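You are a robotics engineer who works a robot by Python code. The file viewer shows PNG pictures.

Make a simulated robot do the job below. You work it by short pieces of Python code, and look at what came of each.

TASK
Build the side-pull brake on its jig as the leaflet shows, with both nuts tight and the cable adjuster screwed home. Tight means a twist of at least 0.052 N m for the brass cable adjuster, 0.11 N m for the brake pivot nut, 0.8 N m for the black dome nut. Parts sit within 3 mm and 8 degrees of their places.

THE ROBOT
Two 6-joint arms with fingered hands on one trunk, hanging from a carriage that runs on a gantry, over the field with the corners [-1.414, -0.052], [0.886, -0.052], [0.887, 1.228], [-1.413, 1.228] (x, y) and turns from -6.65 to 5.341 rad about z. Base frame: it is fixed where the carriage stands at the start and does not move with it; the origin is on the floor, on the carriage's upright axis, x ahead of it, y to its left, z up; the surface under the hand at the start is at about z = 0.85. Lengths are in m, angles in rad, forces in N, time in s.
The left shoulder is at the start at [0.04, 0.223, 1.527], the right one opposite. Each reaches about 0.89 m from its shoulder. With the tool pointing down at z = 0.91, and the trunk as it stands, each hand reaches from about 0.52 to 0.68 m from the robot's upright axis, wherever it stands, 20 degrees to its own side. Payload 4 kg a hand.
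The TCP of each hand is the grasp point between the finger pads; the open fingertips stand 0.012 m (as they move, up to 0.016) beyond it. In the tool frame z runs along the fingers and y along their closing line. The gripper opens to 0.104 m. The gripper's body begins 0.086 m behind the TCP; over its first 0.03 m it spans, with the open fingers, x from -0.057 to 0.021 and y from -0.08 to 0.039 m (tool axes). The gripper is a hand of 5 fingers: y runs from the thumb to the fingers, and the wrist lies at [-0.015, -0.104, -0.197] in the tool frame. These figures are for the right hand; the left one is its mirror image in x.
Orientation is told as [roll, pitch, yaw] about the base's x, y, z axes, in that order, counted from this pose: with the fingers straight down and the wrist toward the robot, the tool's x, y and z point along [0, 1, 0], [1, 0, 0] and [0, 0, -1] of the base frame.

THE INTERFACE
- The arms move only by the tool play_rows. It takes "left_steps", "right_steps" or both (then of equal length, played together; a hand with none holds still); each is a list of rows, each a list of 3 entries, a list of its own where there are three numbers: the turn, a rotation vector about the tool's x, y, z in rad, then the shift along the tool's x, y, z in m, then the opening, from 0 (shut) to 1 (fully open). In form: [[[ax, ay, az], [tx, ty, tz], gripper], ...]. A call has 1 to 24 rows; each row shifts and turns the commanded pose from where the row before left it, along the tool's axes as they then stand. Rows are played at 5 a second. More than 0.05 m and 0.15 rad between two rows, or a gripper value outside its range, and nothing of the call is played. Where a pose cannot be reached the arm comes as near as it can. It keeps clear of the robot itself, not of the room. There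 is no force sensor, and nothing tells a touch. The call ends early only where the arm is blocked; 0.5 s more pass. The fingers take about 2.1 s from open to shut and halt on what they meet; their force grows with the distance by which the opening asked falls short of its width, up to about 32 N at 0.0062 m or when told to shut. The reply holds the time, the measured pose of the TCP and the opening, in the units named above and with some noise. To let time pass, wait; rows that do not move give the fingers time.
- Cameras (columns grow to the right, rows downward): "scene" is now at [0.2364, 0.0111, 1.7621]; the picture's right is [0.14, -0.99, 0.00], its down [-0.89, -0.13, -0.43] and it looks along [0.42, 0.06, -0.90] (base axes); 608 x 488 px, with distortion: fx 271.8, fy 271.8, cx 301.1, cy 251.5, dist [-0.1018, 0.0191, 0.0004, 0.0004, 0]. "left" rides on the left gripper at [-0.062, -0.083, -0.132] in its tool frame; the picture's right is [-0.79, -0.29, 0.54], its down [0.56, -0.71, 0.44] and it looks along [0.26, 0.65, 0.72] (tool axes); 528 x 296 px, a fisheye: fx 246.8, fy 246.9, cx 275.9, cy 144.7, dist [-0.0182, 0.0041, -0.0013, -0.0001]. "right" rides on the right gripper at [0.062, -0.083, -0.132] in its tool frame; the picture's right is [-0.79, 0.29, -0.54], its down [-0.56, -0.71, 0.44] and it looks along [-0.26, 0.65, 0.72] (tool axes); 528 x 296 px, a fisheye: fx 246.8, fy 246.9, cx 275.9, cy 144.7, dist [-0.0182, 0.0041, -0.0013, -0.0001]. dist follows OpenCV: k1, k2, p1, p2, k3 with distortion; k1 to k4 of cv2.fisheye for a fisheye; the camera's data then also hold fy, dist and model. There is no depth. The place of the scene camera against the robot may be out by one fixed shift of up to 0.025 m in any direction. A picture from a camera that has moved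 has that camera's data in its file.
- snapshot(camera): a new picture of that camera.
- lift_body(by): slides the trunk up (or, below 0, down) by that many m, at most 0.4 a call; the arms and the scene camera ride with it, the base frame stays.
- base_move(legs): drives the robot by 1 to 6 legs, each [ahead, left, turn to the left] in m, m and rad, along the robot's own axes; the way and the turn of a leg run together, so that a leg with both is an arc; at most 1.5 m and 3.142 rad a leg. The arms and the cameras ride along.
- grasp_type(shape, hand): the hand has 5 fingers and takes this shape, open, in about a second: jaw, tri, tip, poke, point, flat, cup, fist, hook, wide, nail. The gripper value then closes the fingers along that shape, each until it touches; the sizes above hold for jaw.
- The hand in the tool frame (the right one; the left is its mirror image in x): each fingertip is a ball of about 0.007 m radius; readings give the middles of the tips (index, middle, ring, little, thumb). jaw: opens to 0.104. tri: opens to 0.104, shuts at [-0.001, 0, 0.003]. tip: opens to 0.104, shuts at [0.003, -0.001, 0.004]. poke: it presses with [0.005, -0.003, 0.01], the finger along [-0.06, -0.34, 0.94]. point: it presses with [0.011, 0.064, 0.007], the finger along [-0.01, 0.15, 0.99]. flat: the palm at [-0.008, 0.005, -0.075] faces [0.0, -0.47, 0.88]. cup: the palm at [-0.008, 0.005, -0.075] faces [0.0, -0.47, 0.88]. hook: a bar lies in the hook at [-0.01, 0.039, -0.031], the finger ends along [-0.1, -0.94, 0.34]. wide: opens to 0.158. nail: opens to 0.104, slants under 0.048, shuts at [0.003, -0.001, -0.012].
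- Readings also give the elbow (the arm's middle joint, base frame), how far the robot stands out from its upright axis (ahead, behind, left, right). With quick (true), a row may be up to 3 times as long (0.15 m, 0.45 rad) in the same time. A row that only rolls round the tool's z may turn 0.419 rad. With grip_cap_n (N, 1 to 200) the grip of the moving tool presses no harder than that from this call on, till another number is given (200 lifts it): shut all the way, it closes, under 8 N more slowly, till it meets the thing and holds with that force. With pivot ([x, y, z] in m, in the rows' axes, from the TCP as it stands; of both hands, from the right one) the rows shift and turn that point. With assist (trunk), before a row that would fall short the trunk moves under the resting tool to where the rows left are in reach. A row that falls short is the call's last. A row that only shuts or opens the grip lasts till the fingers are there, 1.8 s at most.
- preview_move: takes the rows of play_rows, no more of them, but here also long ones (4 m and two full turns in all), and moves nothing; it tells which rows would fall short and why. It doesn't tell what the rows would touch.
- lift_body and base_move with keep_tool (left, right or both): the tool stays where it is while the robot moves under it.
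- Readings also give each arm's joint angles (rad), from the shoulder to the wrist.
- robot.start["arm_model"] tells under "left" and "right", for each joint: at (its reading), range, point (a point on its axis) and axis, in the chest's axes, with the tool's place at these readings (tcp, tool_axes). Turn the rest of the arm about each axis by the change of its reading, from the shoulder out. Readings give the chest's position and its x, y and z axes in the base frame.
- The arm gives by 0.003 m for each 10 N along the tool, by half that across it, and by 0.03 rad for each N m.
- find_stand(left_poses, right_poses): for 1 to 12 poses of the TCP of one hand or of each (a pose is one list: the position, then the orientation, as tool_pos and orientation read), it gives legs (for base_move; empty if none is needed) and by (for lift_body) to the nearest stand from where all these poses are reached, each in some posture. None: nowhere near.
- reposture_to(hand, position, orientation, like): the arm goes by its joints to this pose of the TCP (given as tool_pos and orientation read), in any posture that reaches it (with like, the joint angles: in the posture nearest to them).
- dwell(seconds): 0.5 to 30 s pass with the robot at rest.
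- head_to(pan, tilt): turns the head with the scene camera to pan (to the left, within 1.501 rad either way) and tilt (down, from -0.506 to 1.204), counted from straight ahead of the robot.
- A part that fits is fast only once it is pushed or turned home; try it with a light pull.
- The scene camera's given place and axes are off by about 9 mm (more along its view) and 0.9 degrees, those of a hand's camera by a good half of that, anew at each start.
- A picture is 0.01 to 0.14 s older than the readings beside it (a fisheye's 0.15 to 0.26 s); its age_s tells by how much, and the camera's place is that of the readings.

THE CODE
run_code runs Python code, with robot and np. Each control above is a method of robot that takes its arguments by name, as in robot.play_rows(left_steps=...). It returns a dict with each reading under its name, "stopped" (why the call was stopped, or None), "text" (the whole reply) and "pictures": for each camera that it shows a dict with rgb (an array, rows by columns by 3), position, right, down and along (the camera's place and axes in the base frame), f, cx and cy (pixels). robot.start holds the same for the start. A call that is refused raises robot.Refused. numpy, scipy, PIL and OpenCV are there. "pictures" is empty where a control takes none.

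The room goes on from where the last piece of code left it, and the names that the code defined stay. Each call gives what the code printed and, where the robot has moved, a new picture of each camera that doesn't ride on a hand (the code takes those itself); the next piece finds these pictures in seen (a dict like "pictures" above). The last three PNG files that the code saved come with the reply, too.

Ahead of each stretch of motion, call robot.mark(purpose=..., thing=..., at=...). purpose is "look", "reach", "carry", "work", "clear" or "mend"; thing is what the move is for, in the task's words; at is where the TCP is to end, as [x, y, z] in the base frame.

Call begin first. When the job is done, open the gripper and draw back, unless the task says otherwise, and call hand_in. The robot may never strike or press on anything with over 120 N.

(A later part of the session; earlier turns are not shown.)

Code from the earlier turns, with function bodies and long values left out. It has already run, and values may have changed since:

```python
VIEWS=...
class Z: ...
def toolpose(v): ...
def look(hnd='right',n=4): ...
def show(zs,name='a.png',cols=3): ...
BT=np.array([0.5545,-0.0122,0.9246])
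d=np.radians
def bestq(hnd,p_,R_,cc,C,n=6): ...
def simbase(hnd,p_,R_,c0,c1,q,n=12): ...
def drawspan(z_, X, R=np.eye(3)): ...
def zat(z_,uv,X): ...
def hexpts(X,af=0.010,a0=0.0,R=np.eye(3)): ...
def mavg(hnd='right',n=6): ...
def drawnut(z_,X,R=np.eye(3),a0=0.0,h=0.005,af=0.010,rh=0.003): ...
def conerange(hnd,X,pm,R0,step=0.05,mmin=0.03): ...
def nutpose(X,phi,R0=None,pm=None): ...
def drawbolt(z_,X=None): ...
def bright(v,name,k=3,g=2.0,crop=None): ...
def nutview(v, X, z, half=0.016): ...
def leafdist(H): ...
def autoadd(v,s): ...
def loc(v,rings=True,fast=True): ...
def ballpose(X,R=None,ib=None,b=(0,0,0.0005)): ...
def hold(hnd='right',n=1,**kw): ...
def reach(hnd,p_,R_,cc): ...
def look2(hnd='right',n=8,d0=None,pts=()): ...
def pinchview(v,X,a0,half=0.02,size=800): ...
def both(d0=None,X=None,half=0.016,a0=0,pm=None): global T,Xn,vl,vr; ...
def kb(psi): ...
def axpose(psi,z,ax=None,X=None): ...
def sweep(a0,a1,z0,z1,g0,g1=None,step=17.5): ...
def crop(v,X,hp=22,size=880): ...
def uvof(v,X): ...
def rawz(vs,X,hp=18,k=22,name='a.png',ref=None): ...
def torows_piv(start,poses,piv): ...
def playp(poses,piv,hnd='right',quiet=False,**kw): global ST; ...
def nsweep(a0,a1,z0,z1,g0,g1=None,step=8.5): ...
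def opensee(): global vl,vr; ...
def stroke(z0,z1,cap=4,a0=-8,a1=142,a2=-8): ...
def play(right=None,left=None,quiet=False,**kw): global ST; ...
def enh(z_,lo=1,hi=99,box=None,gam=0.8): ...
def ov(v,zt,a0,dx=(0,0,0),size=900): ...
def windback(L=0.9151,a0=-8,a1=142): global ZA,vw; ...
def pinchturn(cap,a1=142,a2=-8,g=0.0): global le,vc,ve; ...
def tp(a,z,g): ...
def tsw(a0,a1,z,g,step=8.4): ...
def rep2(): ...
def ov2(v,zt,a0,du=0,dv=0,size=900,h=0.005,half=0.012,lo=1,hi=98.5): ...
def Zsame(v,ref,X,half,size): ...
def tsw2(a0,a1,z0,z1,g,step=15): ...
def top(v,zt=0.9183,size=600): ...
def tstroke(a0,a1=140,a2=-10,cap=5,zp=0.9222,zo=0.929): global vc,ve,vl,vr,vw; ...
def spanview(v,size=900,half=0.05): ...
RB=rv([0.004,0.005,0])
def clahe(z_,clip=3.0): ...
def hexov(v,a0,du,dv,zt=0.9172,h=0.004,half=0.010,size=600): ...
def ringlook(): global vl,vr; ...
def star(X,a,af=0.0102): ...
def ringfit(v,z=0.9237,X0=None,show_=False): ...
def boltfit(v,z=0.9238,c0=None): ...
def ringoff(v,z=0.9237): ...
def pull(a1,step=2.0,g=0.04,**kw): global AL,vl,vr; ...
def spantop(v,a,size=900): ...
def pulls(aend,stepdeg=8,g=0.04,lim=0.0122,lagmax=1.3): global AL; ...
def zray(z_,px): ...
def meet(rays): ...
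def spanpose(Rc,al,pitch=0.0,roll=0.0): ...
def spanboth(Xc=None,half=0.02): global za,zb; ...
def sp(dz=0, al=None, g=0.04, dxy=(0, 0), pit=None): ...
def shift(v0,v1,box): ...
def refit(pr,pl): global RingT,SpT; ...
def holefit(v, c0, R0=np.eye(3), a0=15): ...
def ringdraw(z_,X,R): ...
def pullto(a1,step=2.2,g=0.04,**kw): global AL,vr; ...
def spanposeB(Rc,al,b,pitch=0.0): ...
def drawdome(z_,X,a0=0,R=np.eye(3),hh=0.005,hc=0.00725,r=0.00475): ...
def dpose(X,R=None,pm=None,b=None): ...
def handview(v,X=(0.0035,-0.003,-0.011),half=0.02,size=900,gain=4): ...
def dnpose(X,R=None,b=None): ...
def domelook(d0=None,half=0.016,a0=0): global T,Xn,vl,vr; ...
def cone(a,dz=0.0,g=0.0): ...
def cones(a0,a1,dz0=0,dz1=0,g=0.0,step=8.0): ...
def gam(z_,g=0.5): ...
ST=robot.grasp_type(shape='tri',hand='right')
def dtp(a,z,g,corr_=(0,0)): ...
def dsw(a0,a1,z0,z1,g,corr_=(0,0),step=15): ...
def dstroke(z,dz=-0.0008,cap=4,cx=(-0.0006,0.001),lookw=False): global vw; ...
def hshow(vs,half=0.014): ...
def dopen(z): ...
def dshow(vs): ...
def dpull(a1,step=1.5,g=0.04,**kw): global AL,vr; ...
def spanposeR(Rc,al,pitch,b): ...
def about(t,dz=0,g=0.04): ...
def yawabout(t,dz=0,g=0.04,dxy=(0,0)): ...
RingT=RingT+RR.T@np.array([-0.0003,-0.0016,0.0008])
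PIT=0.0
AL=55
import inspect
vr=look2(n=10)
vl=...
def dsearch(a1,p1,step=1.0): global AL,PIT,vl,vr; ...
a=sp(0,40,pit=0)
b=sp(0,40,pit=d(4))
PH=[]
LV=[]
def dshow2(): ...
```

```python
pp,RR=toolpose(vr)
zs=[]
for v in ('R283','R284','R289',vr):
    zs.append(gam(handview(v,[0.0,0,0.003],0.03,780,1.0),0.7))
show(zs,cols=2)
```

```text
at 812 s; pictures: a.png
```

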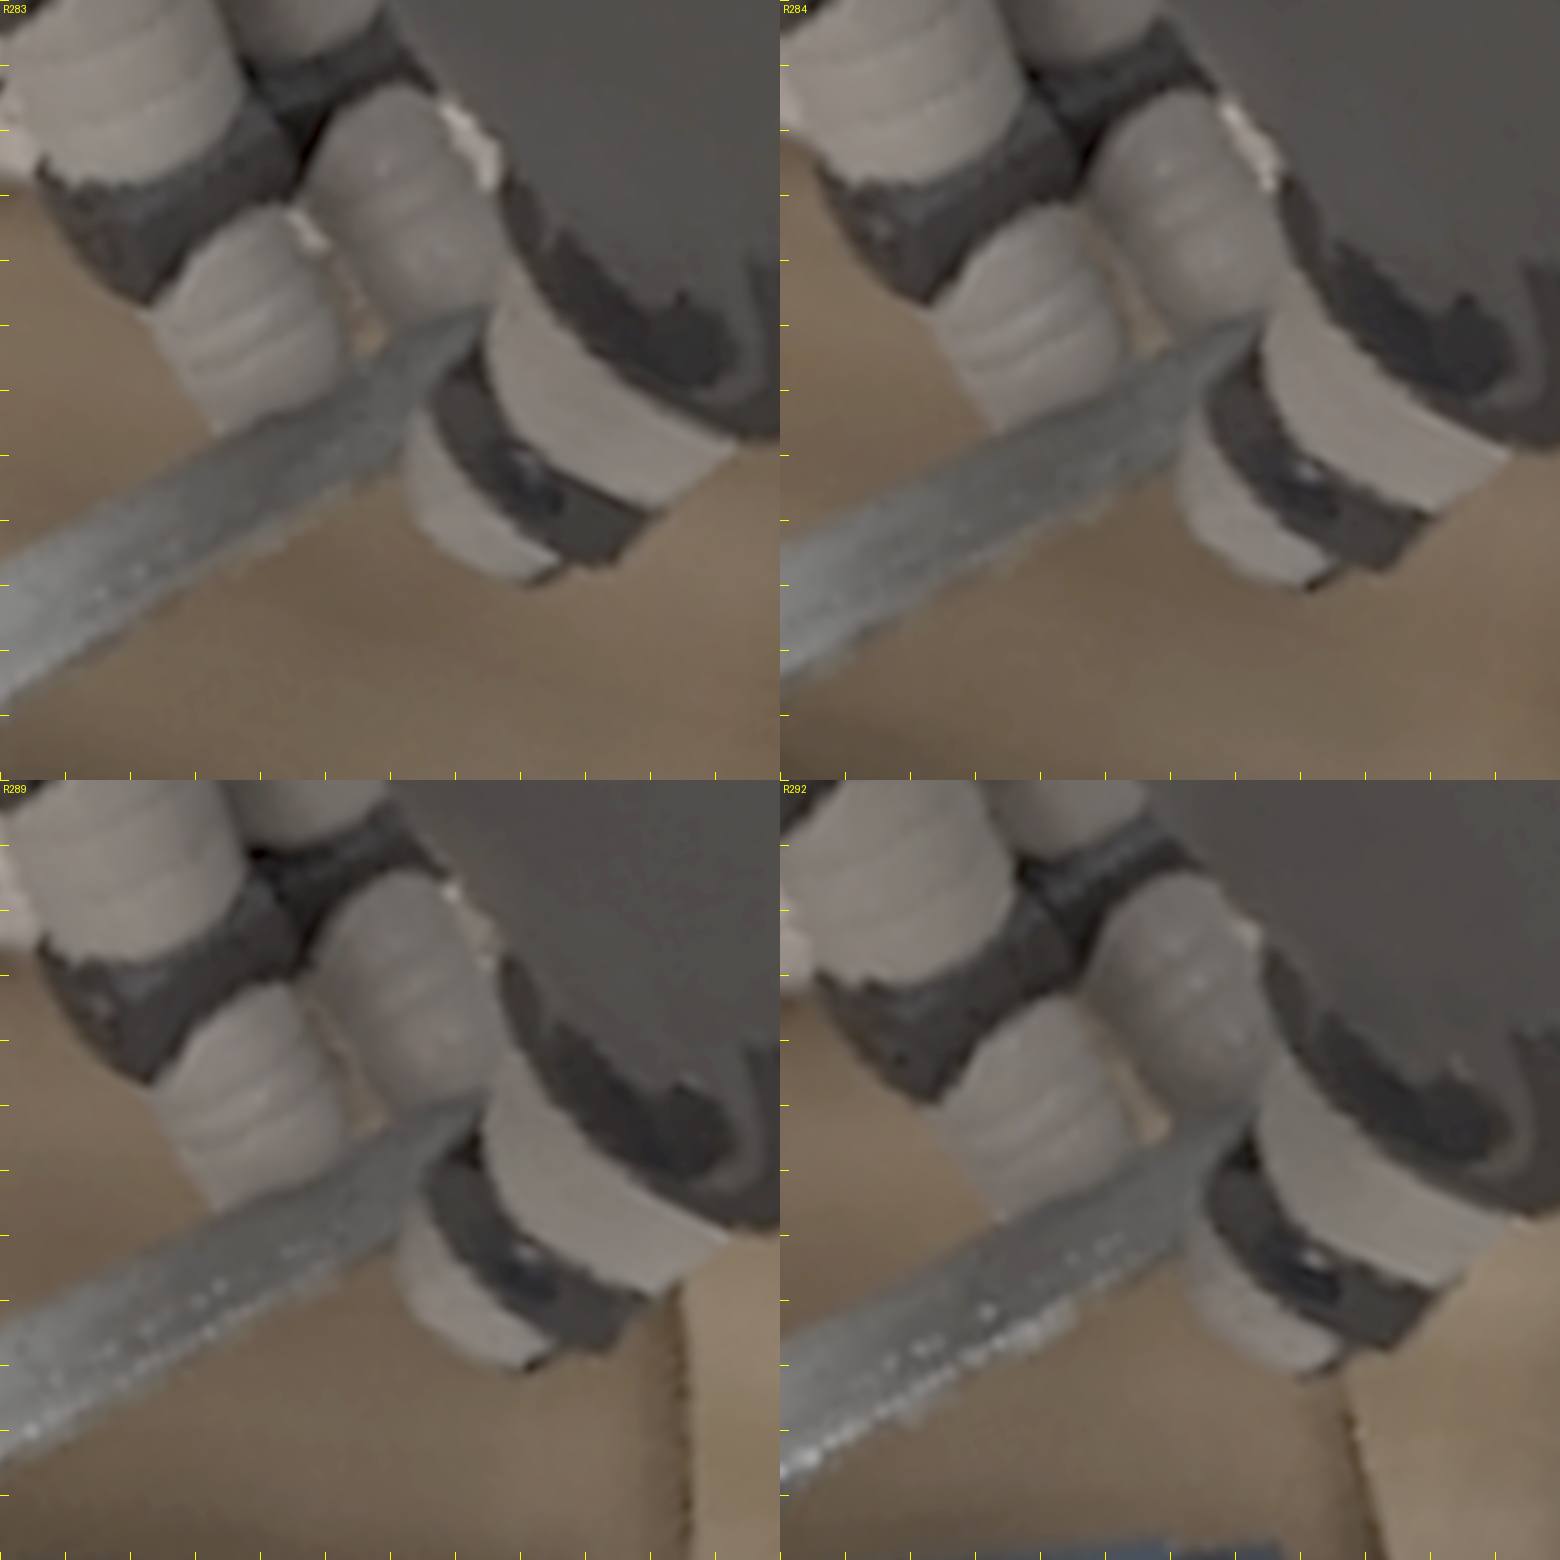

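```python
vr=look2(n=24)
zs=[]
for v in ('R290','R291','R292',vr):
    z_=gam(Z(v,[BT[0],BT[1],0.925],0.010,'top',400),0.55);zs.append(z_)
for v in ('R290','R291','R292',vr):
    z_=Z(v,[BT[0],BT[1],0.9308],0.010,'top',400);zs.append(z_)
for v in ('R284','R285','R286','R287'):
    z_=gam(Z(v,[BT[0],BT[1],0.925],0.010,'top',400),0.55);zs.append(z_)
for v in ('R284','R285','R286','R287'):
    z_=Z(v,[BT[0],BT[1],0.9308],0.010,'top',400);zs.append(z_)
show(zs,cols=4);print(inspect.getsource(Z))
```

```text
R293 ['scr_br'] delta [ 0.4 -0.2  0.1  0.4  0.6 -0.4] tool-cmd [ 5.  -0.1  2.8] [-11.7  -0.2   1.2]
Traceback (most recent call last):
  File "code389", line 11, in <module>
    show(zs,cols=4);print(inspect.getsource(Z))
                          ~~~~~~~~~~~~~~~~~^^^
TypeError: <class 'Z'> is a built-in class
at 812 s; pictures: a.png
```

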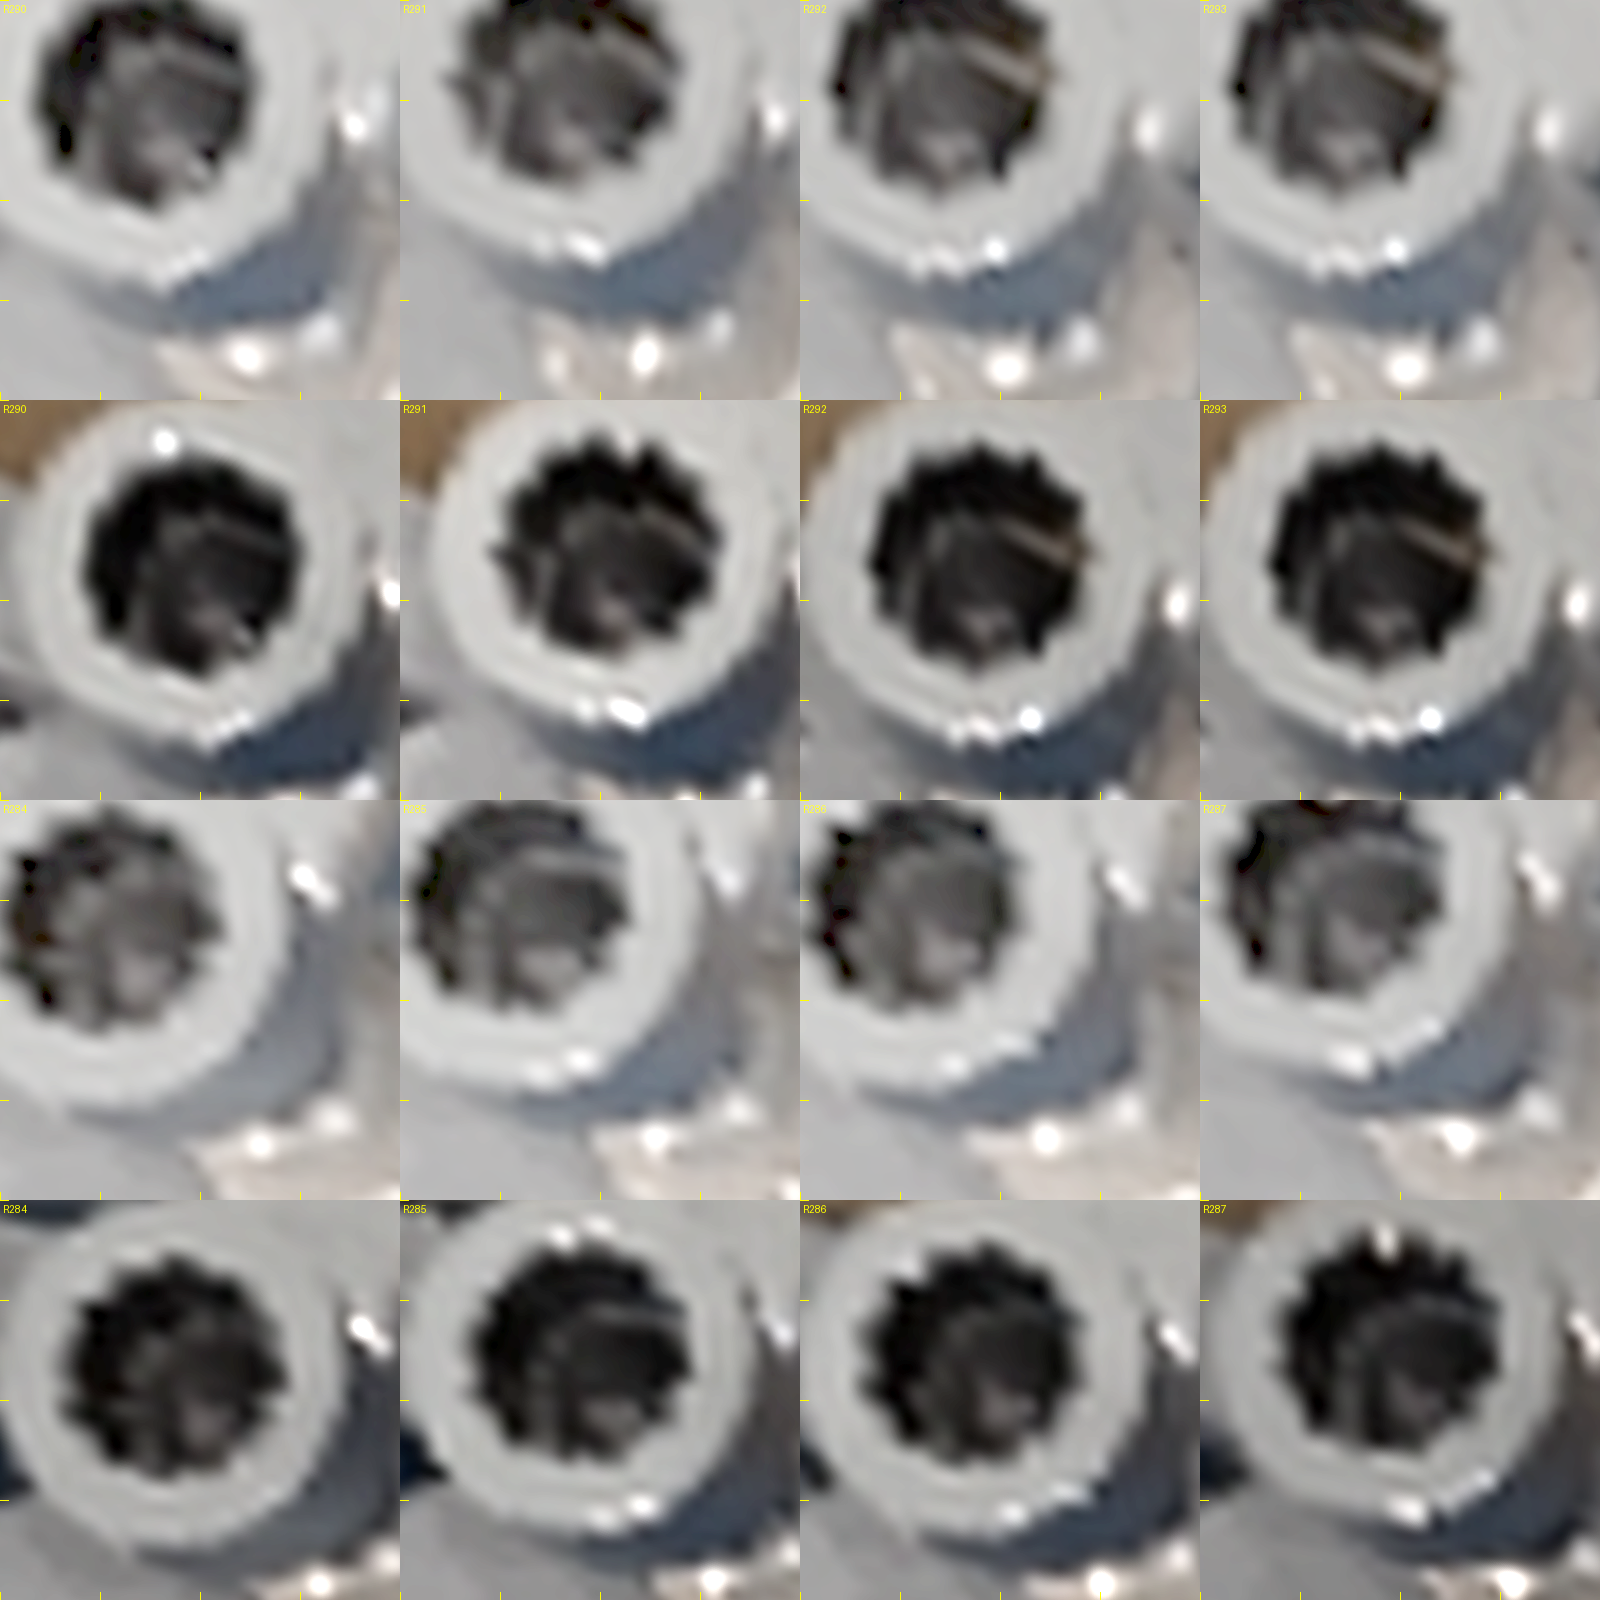

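```python
PH=[];LV=[]
for al,p_ in ((28.5,3.0),(26,3.2),(23.5,3.4)):
    lg,_=dsearch(al,d(p_),step=0.9)
    if lg>1.8 or ST['right_width']<0.0068:break
dshow2()
```

```text
R294 ['scr_br'] delta [-0.1 -0.2  0.1  0.5 -0.2  0.1] tool-cmd [ 4.9 -0.9  1.9] [-8.1 -2.7  3.3]
   al 28.5 lag 0.97 (read 0.54) radial 0.52 z 1.9 yaw 3.3 (read 3.2) tips y [ 10.    8.7 -11.4] z [2.7 3.8 1.9] w 0.0078
R295 ['scr_br'] delta [-0.6 -0.3  0.3  0.7 -1.1  0.6] tool-cmd [ 4.4 -0.1  2. ] [-7.5 -0.9  2.7]
   al 26.0 lag -0.13 (read -1.50) radial 0.57 z 2.0 yaw 2.7 (read 2.4) tips y [ 10.    8.7 -11.4] z [2.7 3.8 1.9] w 0.0078
R296 ['scr_br', 'scr_fl'] delta [-0.5  0.2  1.5  0.3 -0.5 -0.2] tool-cmd [ 4.6 -1.1  1. ] [-6.3  1.8  1.6]
   al 23.5 lag 0.81 (read 0.10) radial 0.37 z 1.0 yaw 1.6 (read 0.1) tips y [ 10.    8.7 -10.9] z [2.7 3.8 2.2] w 0.0082
at 815 s; pictures: scene, a.png
```

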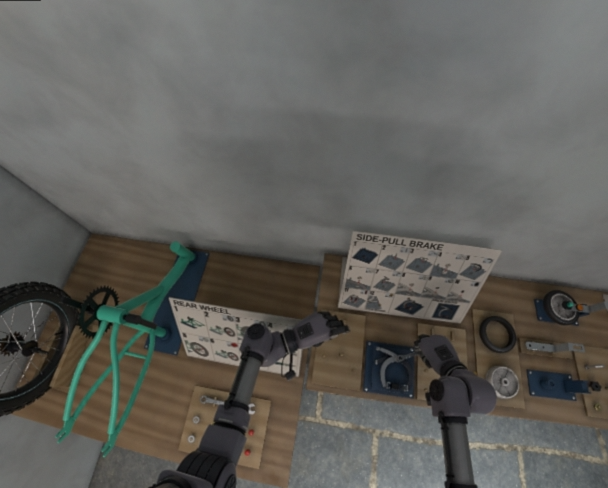

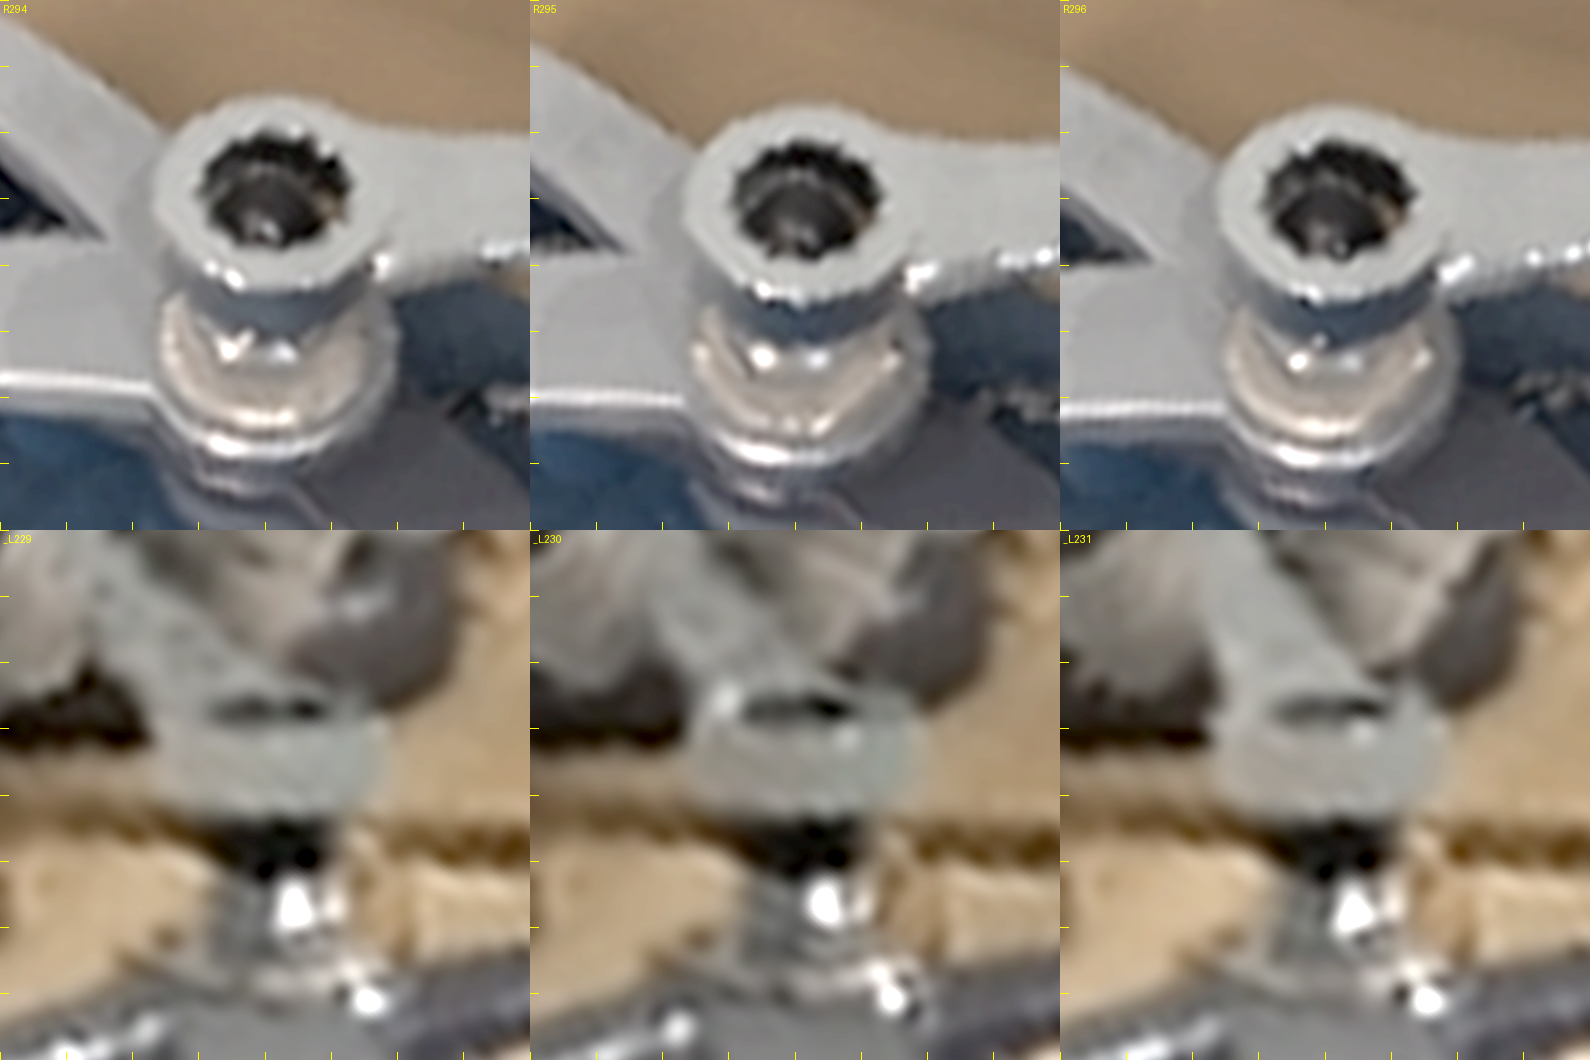

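```python
vl=look('left',24)
zs=[gam(Zsame(v,'L140',BT+[0,0,-0.004],0.010,400),0.5) for v in ('L218','L219','L220','L221','L222','L223','L224','L225','L226','L227','L228','L229','L230','L231',vl,'L140')]
show(zs,cols=4)
```

```text
at 815 s; pictures: a.png
```

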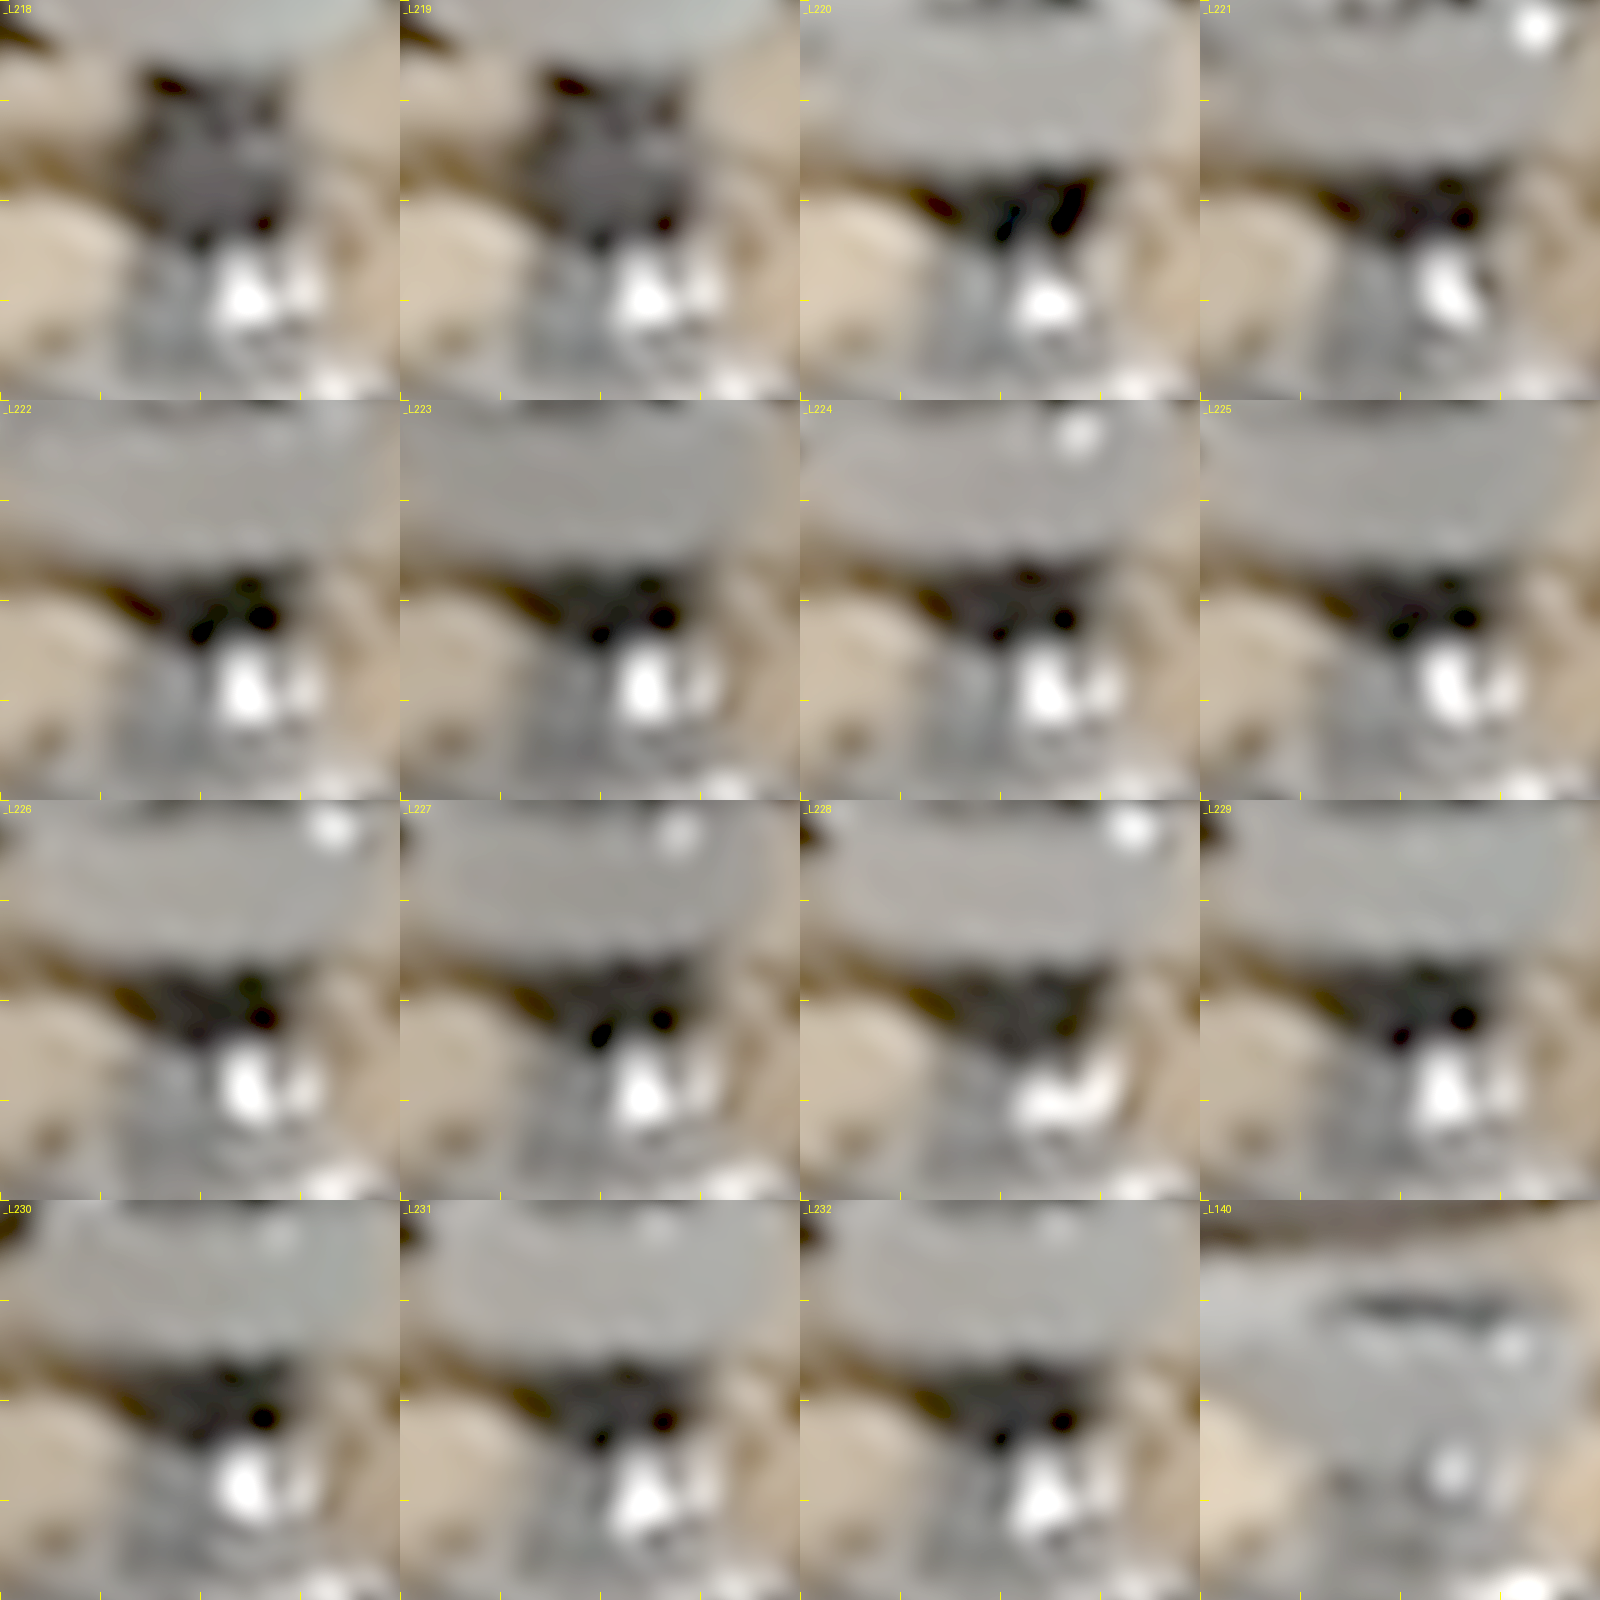

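```python
PH=[];LV=[]
for al,p_ in ((26,3.7),(28.5,4.0)):
    lg,_=dsearch(al,d(p_),step=0.9)
    if ST['right_width']<0.0068:break
dshow2()
```

```text
R297 ['scr_br', 'scr_fl'] delta [ 0.2 -0.9 -1.   1.5 -0.6 -1.2] tool-cmd [ 4.9 -0.5  0.9] [-2.  -0.5 -0.3]
   al 26.0 lag 0.46 (read -0.71) radial 0.89 z 0.9 yaw -0.3 (read 0.7) tips y [ 10.    8.7 -10.9] z [2.7 3.8 2.2] w 0.0082
R298 ['scr_br', 'scr_fl'] delta [ 0.1 -0.3 -1.3  0.2 -0.7 -1.1] tool-cmd [ 5.1 -0.1  1.3] [-2.5  2.6 -0.9]
   al 28.5 lag 0.35 (read -0.32) radial 1.28 z 1.3 yaw -0.9 (read 0.4) tips y [ 10.    8.7 -10.9] z [2.7 3.8 2.2] w 0.0082
at 817 s; pictures: scene, a.png
```

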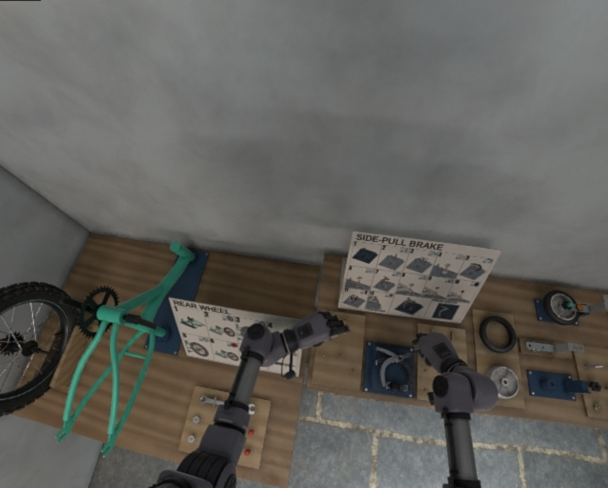

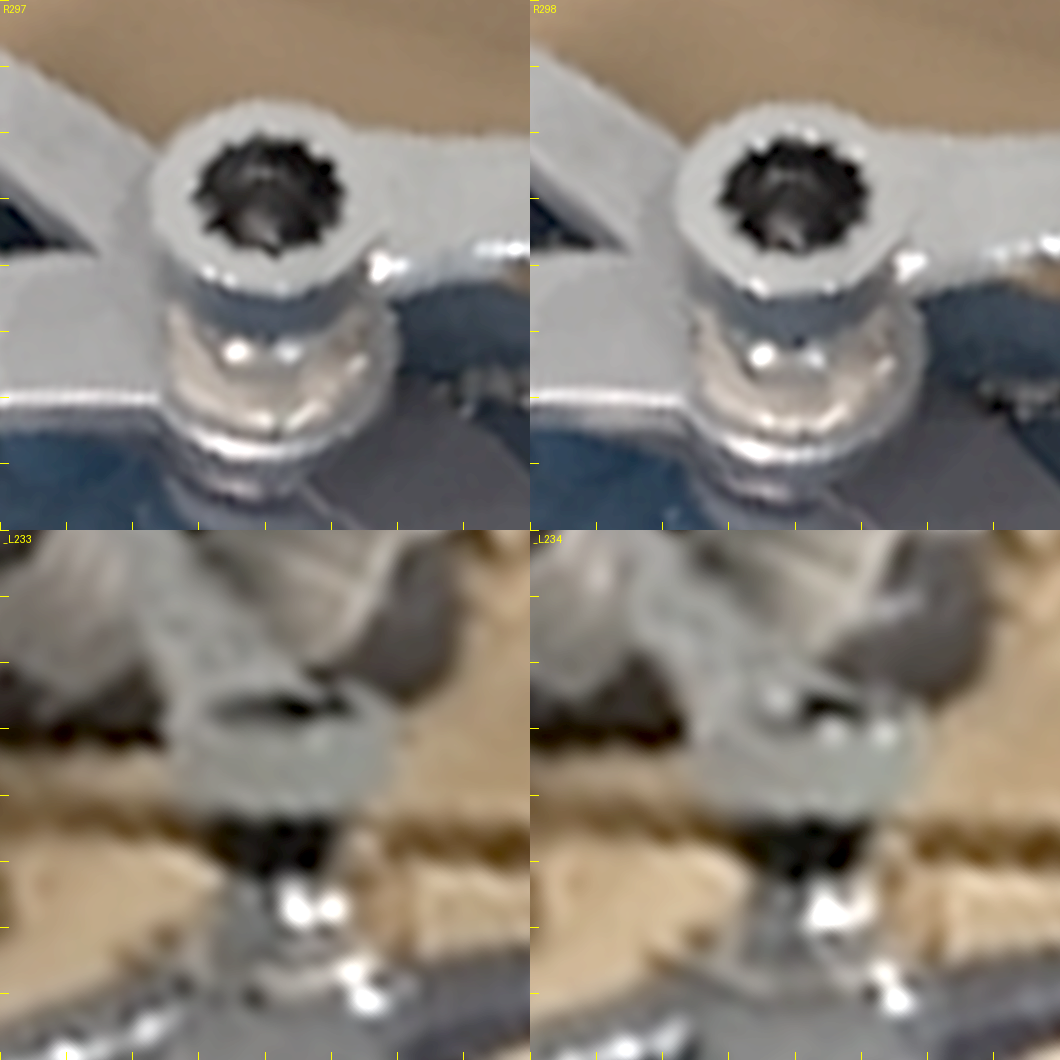

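```python
vs=['R%d'%i for i in range(253,283)]
for v in vs:
    cam,p=VIEWS[v];pp,RR=toolpose(v);print(v,pp.round(4),'cam',np.array(p['position']).round(3),end=' | ')
show([gam(Z(v,BT+[0,0,-0.002],0.016,'side',265),0.7) for v in vs],cols=6)
```

```text
R253 [ 0.5168 -0.0651  0.9364] cam [0.478 0.034 1.066] | R254 [ 0.5176 -0.065   0.9282] cam [0.478 0.035 1.058] | R255 [ 0.5176 -0.0651  0.9279] cam [0.478 0.035 1.058] | R256 [ 0.5142 -0.0624  0.9279] cam [0.482 0.042 1.058] | R257 [ 0.511  -0.0607  0.9271] cam [0.484 0.045 1.057] | R258 [ 0.5083 -0.0575  0.9272] cam [0.49  0.05  1.056] | R259 [ 0.5055 -0.0548  0.9281] cam [0.495 0.054 1.056] | R260 [ 0.5034 -0.0506  0.9294] cam [0.5   0.058 1.057] | R261 [ 0.5013 -0.0473  0.9299] cam [0.504 0.061 1.058] | R262 [ 0.4993 -0.0437  0.9301] cam [0.51  0.064 1.058] | R263 [ 0.4983 -0.0408  0.9299] cam [0.516 0.067 1.057] | R264 [ 0.4959 -0.0359  0.9302] cam [0.521 0.069 1.058] | R265 [ 0.4944 -0.0321  0.9293] cam [0.528 0.072 1.057] | R266 [ 0.4926 -0.0274  0.9294] cam [0.534 0.074 1.059] | R267 [ 0.4892 -0.0181  0.9299] cam [0.541 0.079 1.059] | R268 [ 0.4906 -0.0117  0.9291] cam [0.554 0.078 1.058] | R269 [ 0.4911 -0.0055  0.9295] cam [0.563 0.079 1.058] | R270 [0.4926 0.001  0.9292] cam [0.572 0.077 1.057] | R271 [0.4939 0.0089 0.9296] cam [0.58  0.076 1.058] | R272 [ 0.5086 -0.0589  0.9446] cam [0.49  0.049 1.072] | R273 [ 0.4913 -0.0045  0.9397] cam [0.538 0.083 1.076] | R274 [ 0.4899 -0.0087  0.9126] cam [0.529 0.08  1.05 ] | R275 [ 0.49   -0.0107  0.9129] cam [0.529 0.079 1.05 ] | R276 [ 0.4899 -0.0102  0.9267] cam [0.555 0.078 1.055] | R277 [ 0.49   -0.0113  0.9166] cam [0.53  0.079 1.055] | R278 [ 0.4901 -0.0108  0.9166] cam [0.529 0.079 1.055] | R279 [ 0.4897 -0.0097  0.9316] cam [0.56  0.078 1.057] | R280 [ 0.49   -0.0063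  0.9346] cam [0.563 0.078 1.062] | R281 [ 0.4906 -0.0122  0.9545] cam [0.556 0.079 1.081] | R282 [ 0.5179 -0.0654  0.9417] cam [0.481 0.039 1.068] |
at 817 s; pictures: a.png
```

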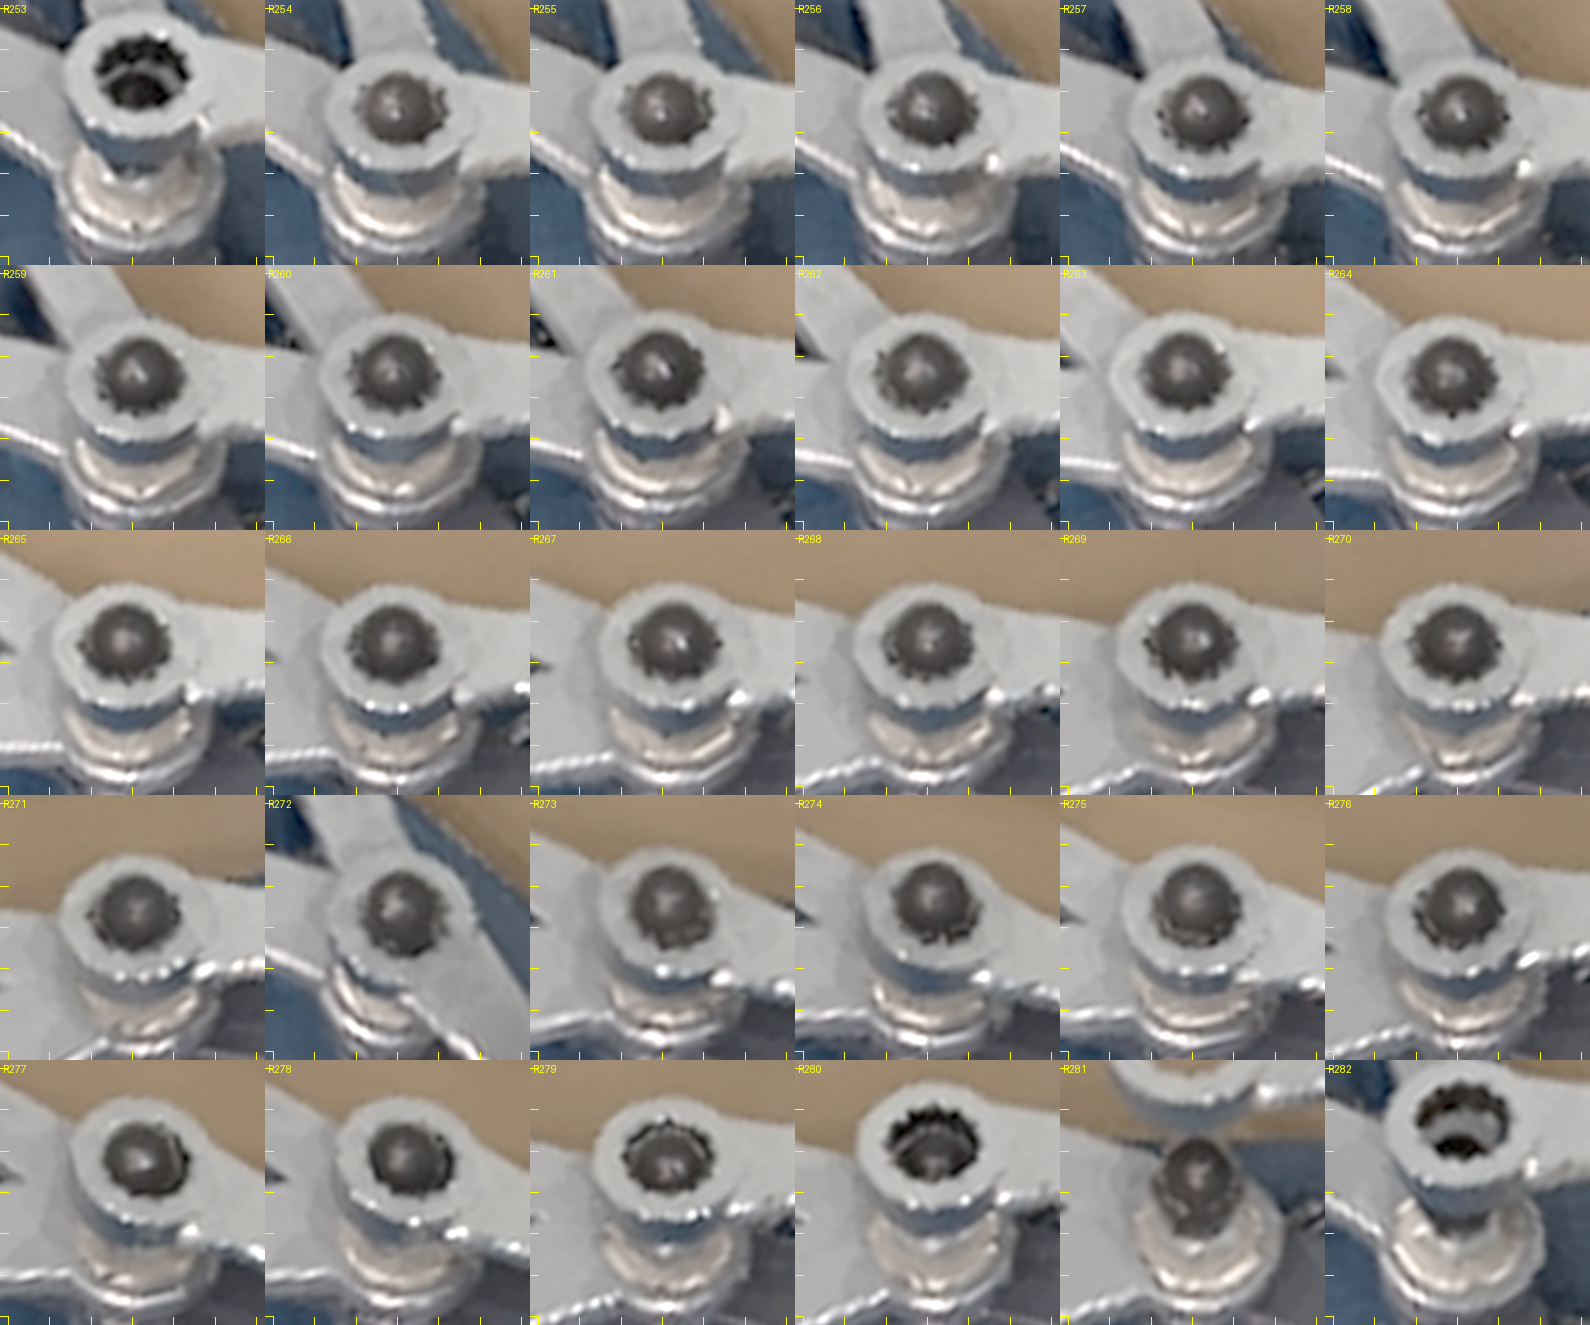

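```python
vs=['R%d'%i for i in range(223,253)]
for v in vs:
    cam,p=VIEWS[v];pp,RR=toolpose(v);print(v,pp.round(4),'cam',np.array(p['position']).round(3),end=' | ')
show([gam(Z(v,BT+[0,0,-0.002],0.016,'side',265),0.7) for v in vs],cols=6)
```

```text
R223 [0.4892 0.0545 0.8497] cam [0.532 0.139 0.99 ] | R224 [0.4884 0.0543 0.8549] cam [0.53  0.14  0.995] | R225 [0.4885 0.0544 0.8549] cam [0.53  0.14  0.995] | R226 [ 0.5555 -0.0153  0.9253] cam [0.584 0.075 1.065] | R227 [ 0.5534 -0.0168  0.9239] cam [0.581 0.074 1.064] | R228 [ 0.5538 -0.0175  0.9202] cam [0.582 0.074 1.06 ] | R229 [ 0.5538 -0.0171  0.9198] cam [0.582 0.074 1.059] | R230 [ 0.5538 -0.0171  0.9198] cam [0.582 0.074 1.059] | R231 [ 0.5546 -0.017   0.919 ] cam [0.583 0.075 1.059] | R232 [ 0.5594 -0.0095  0.9191] cam [ 0.465 -0.018  1.058] | R233 [ 0.5595 -0.0094  0.9191] cam [ 0.465 -0.018  1.058] | R234 [ 0.5579 -0.0085  0.9189] cam [ 0.464 -0.018  1.057] | R235 [ 0.5603 -0.0122  0.9199] cam [ 0.467 -0.021  1.059] | R236 [ 0.5609 -0.0107  0.9398] cam [ 0.469 -0.018  1.079] | R237 [ 0.5571 -0.0128  0.9495] cam [0.594 0.085 1.081] | R238 [ 0.5547 -0.0125  0.9302] cam [ 0.455 -0.038  1.064] | R239 [ 0.5524 -0.011   0.9294] cam [ 0.454 -0.037  1.064] | R240 [ 0.5571 -0.0129  0.9306] cam [0.633 0.06  1.063] | R241 [ 0.5545 -0.0109  0.9304] cam [ 0.454 -0.038  1.064] | R242 [ 0.5546 -0.01    0.93  ] cam [ 0.455 -0.036  1.064] | R243 [ 0.5531 -0.0112  0.9289] cam [ 0.454 -0.036  1.064] | R244 [ 0.5509 -0.0111  0.9306] cam [0.456 0.018 1.064] | R245 [ 0.5552 -0.0091  0.9296] cam [0.506 0.08  1.062] | R246 [ 0.5591 -0.0103  0.9302] cam [0.632 0.062 1.063] | R247 [ 0.5576 -0.0125  0.9308] cam [0.633 0.061 1.062] | R248 [ 0.5573 -0.0117  0.9569] cam [0.625 0.069 1.089] | R249 [ 0.3917 -0.1152  0.8889] cam [ 0.454 -0.026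  1.017] | R250 [ 0.3894 -0.1142  0.8756] cam [ 0.452 -0.025  1.004] | R251 [ 0.3894 -0.1114  0.8921] cam [ 0.453 -0.023  1.021] | R252 [ 0.5175 -0.0624  0.9485] cam [0.478 0.038 1.077] |
at 817 s; pictures: a.png
```

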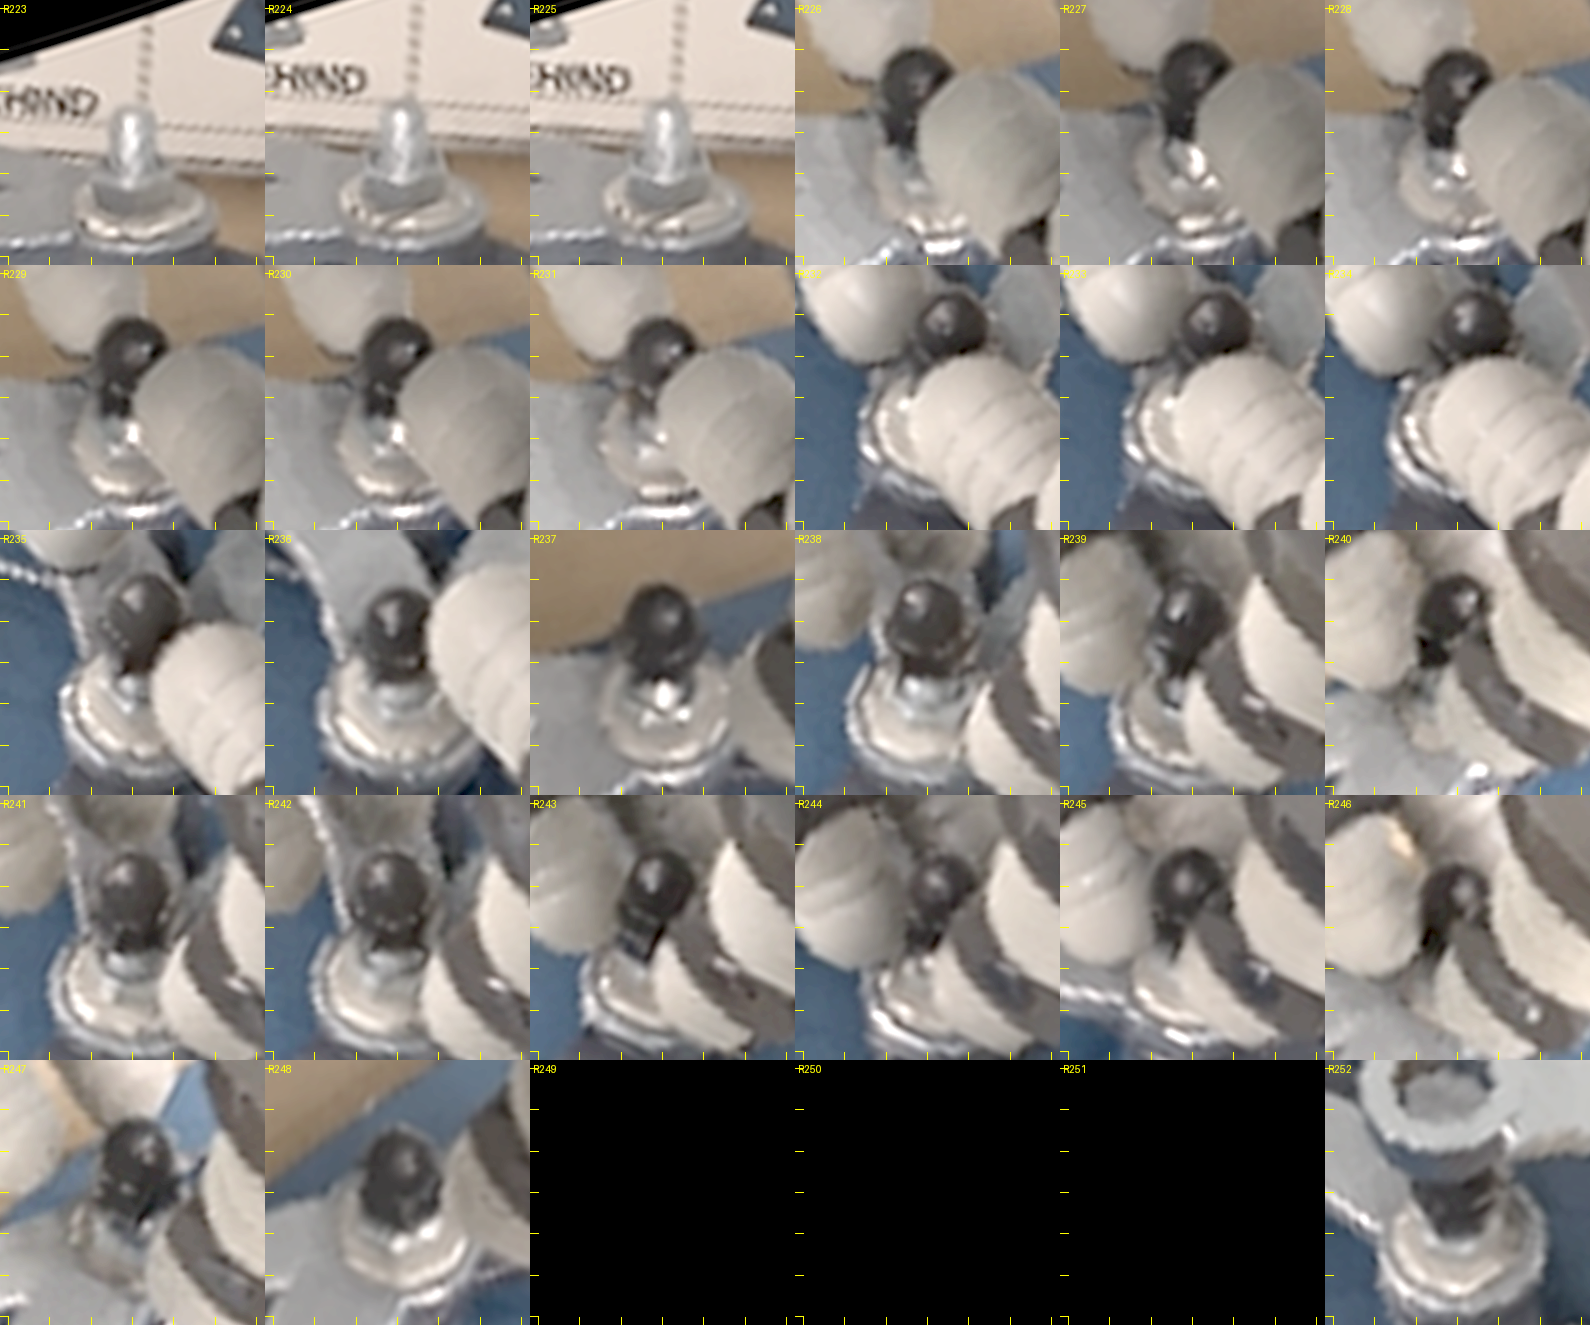

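```python
vs=['L%d'%i for i in range(165,219)]
show([gam(Zsame(v,'L140',BT+[0,0,-0.002],0.016,176),0.7) for v in vs],cols=9)
```

```text
at 817 s; pictures: a.png
```

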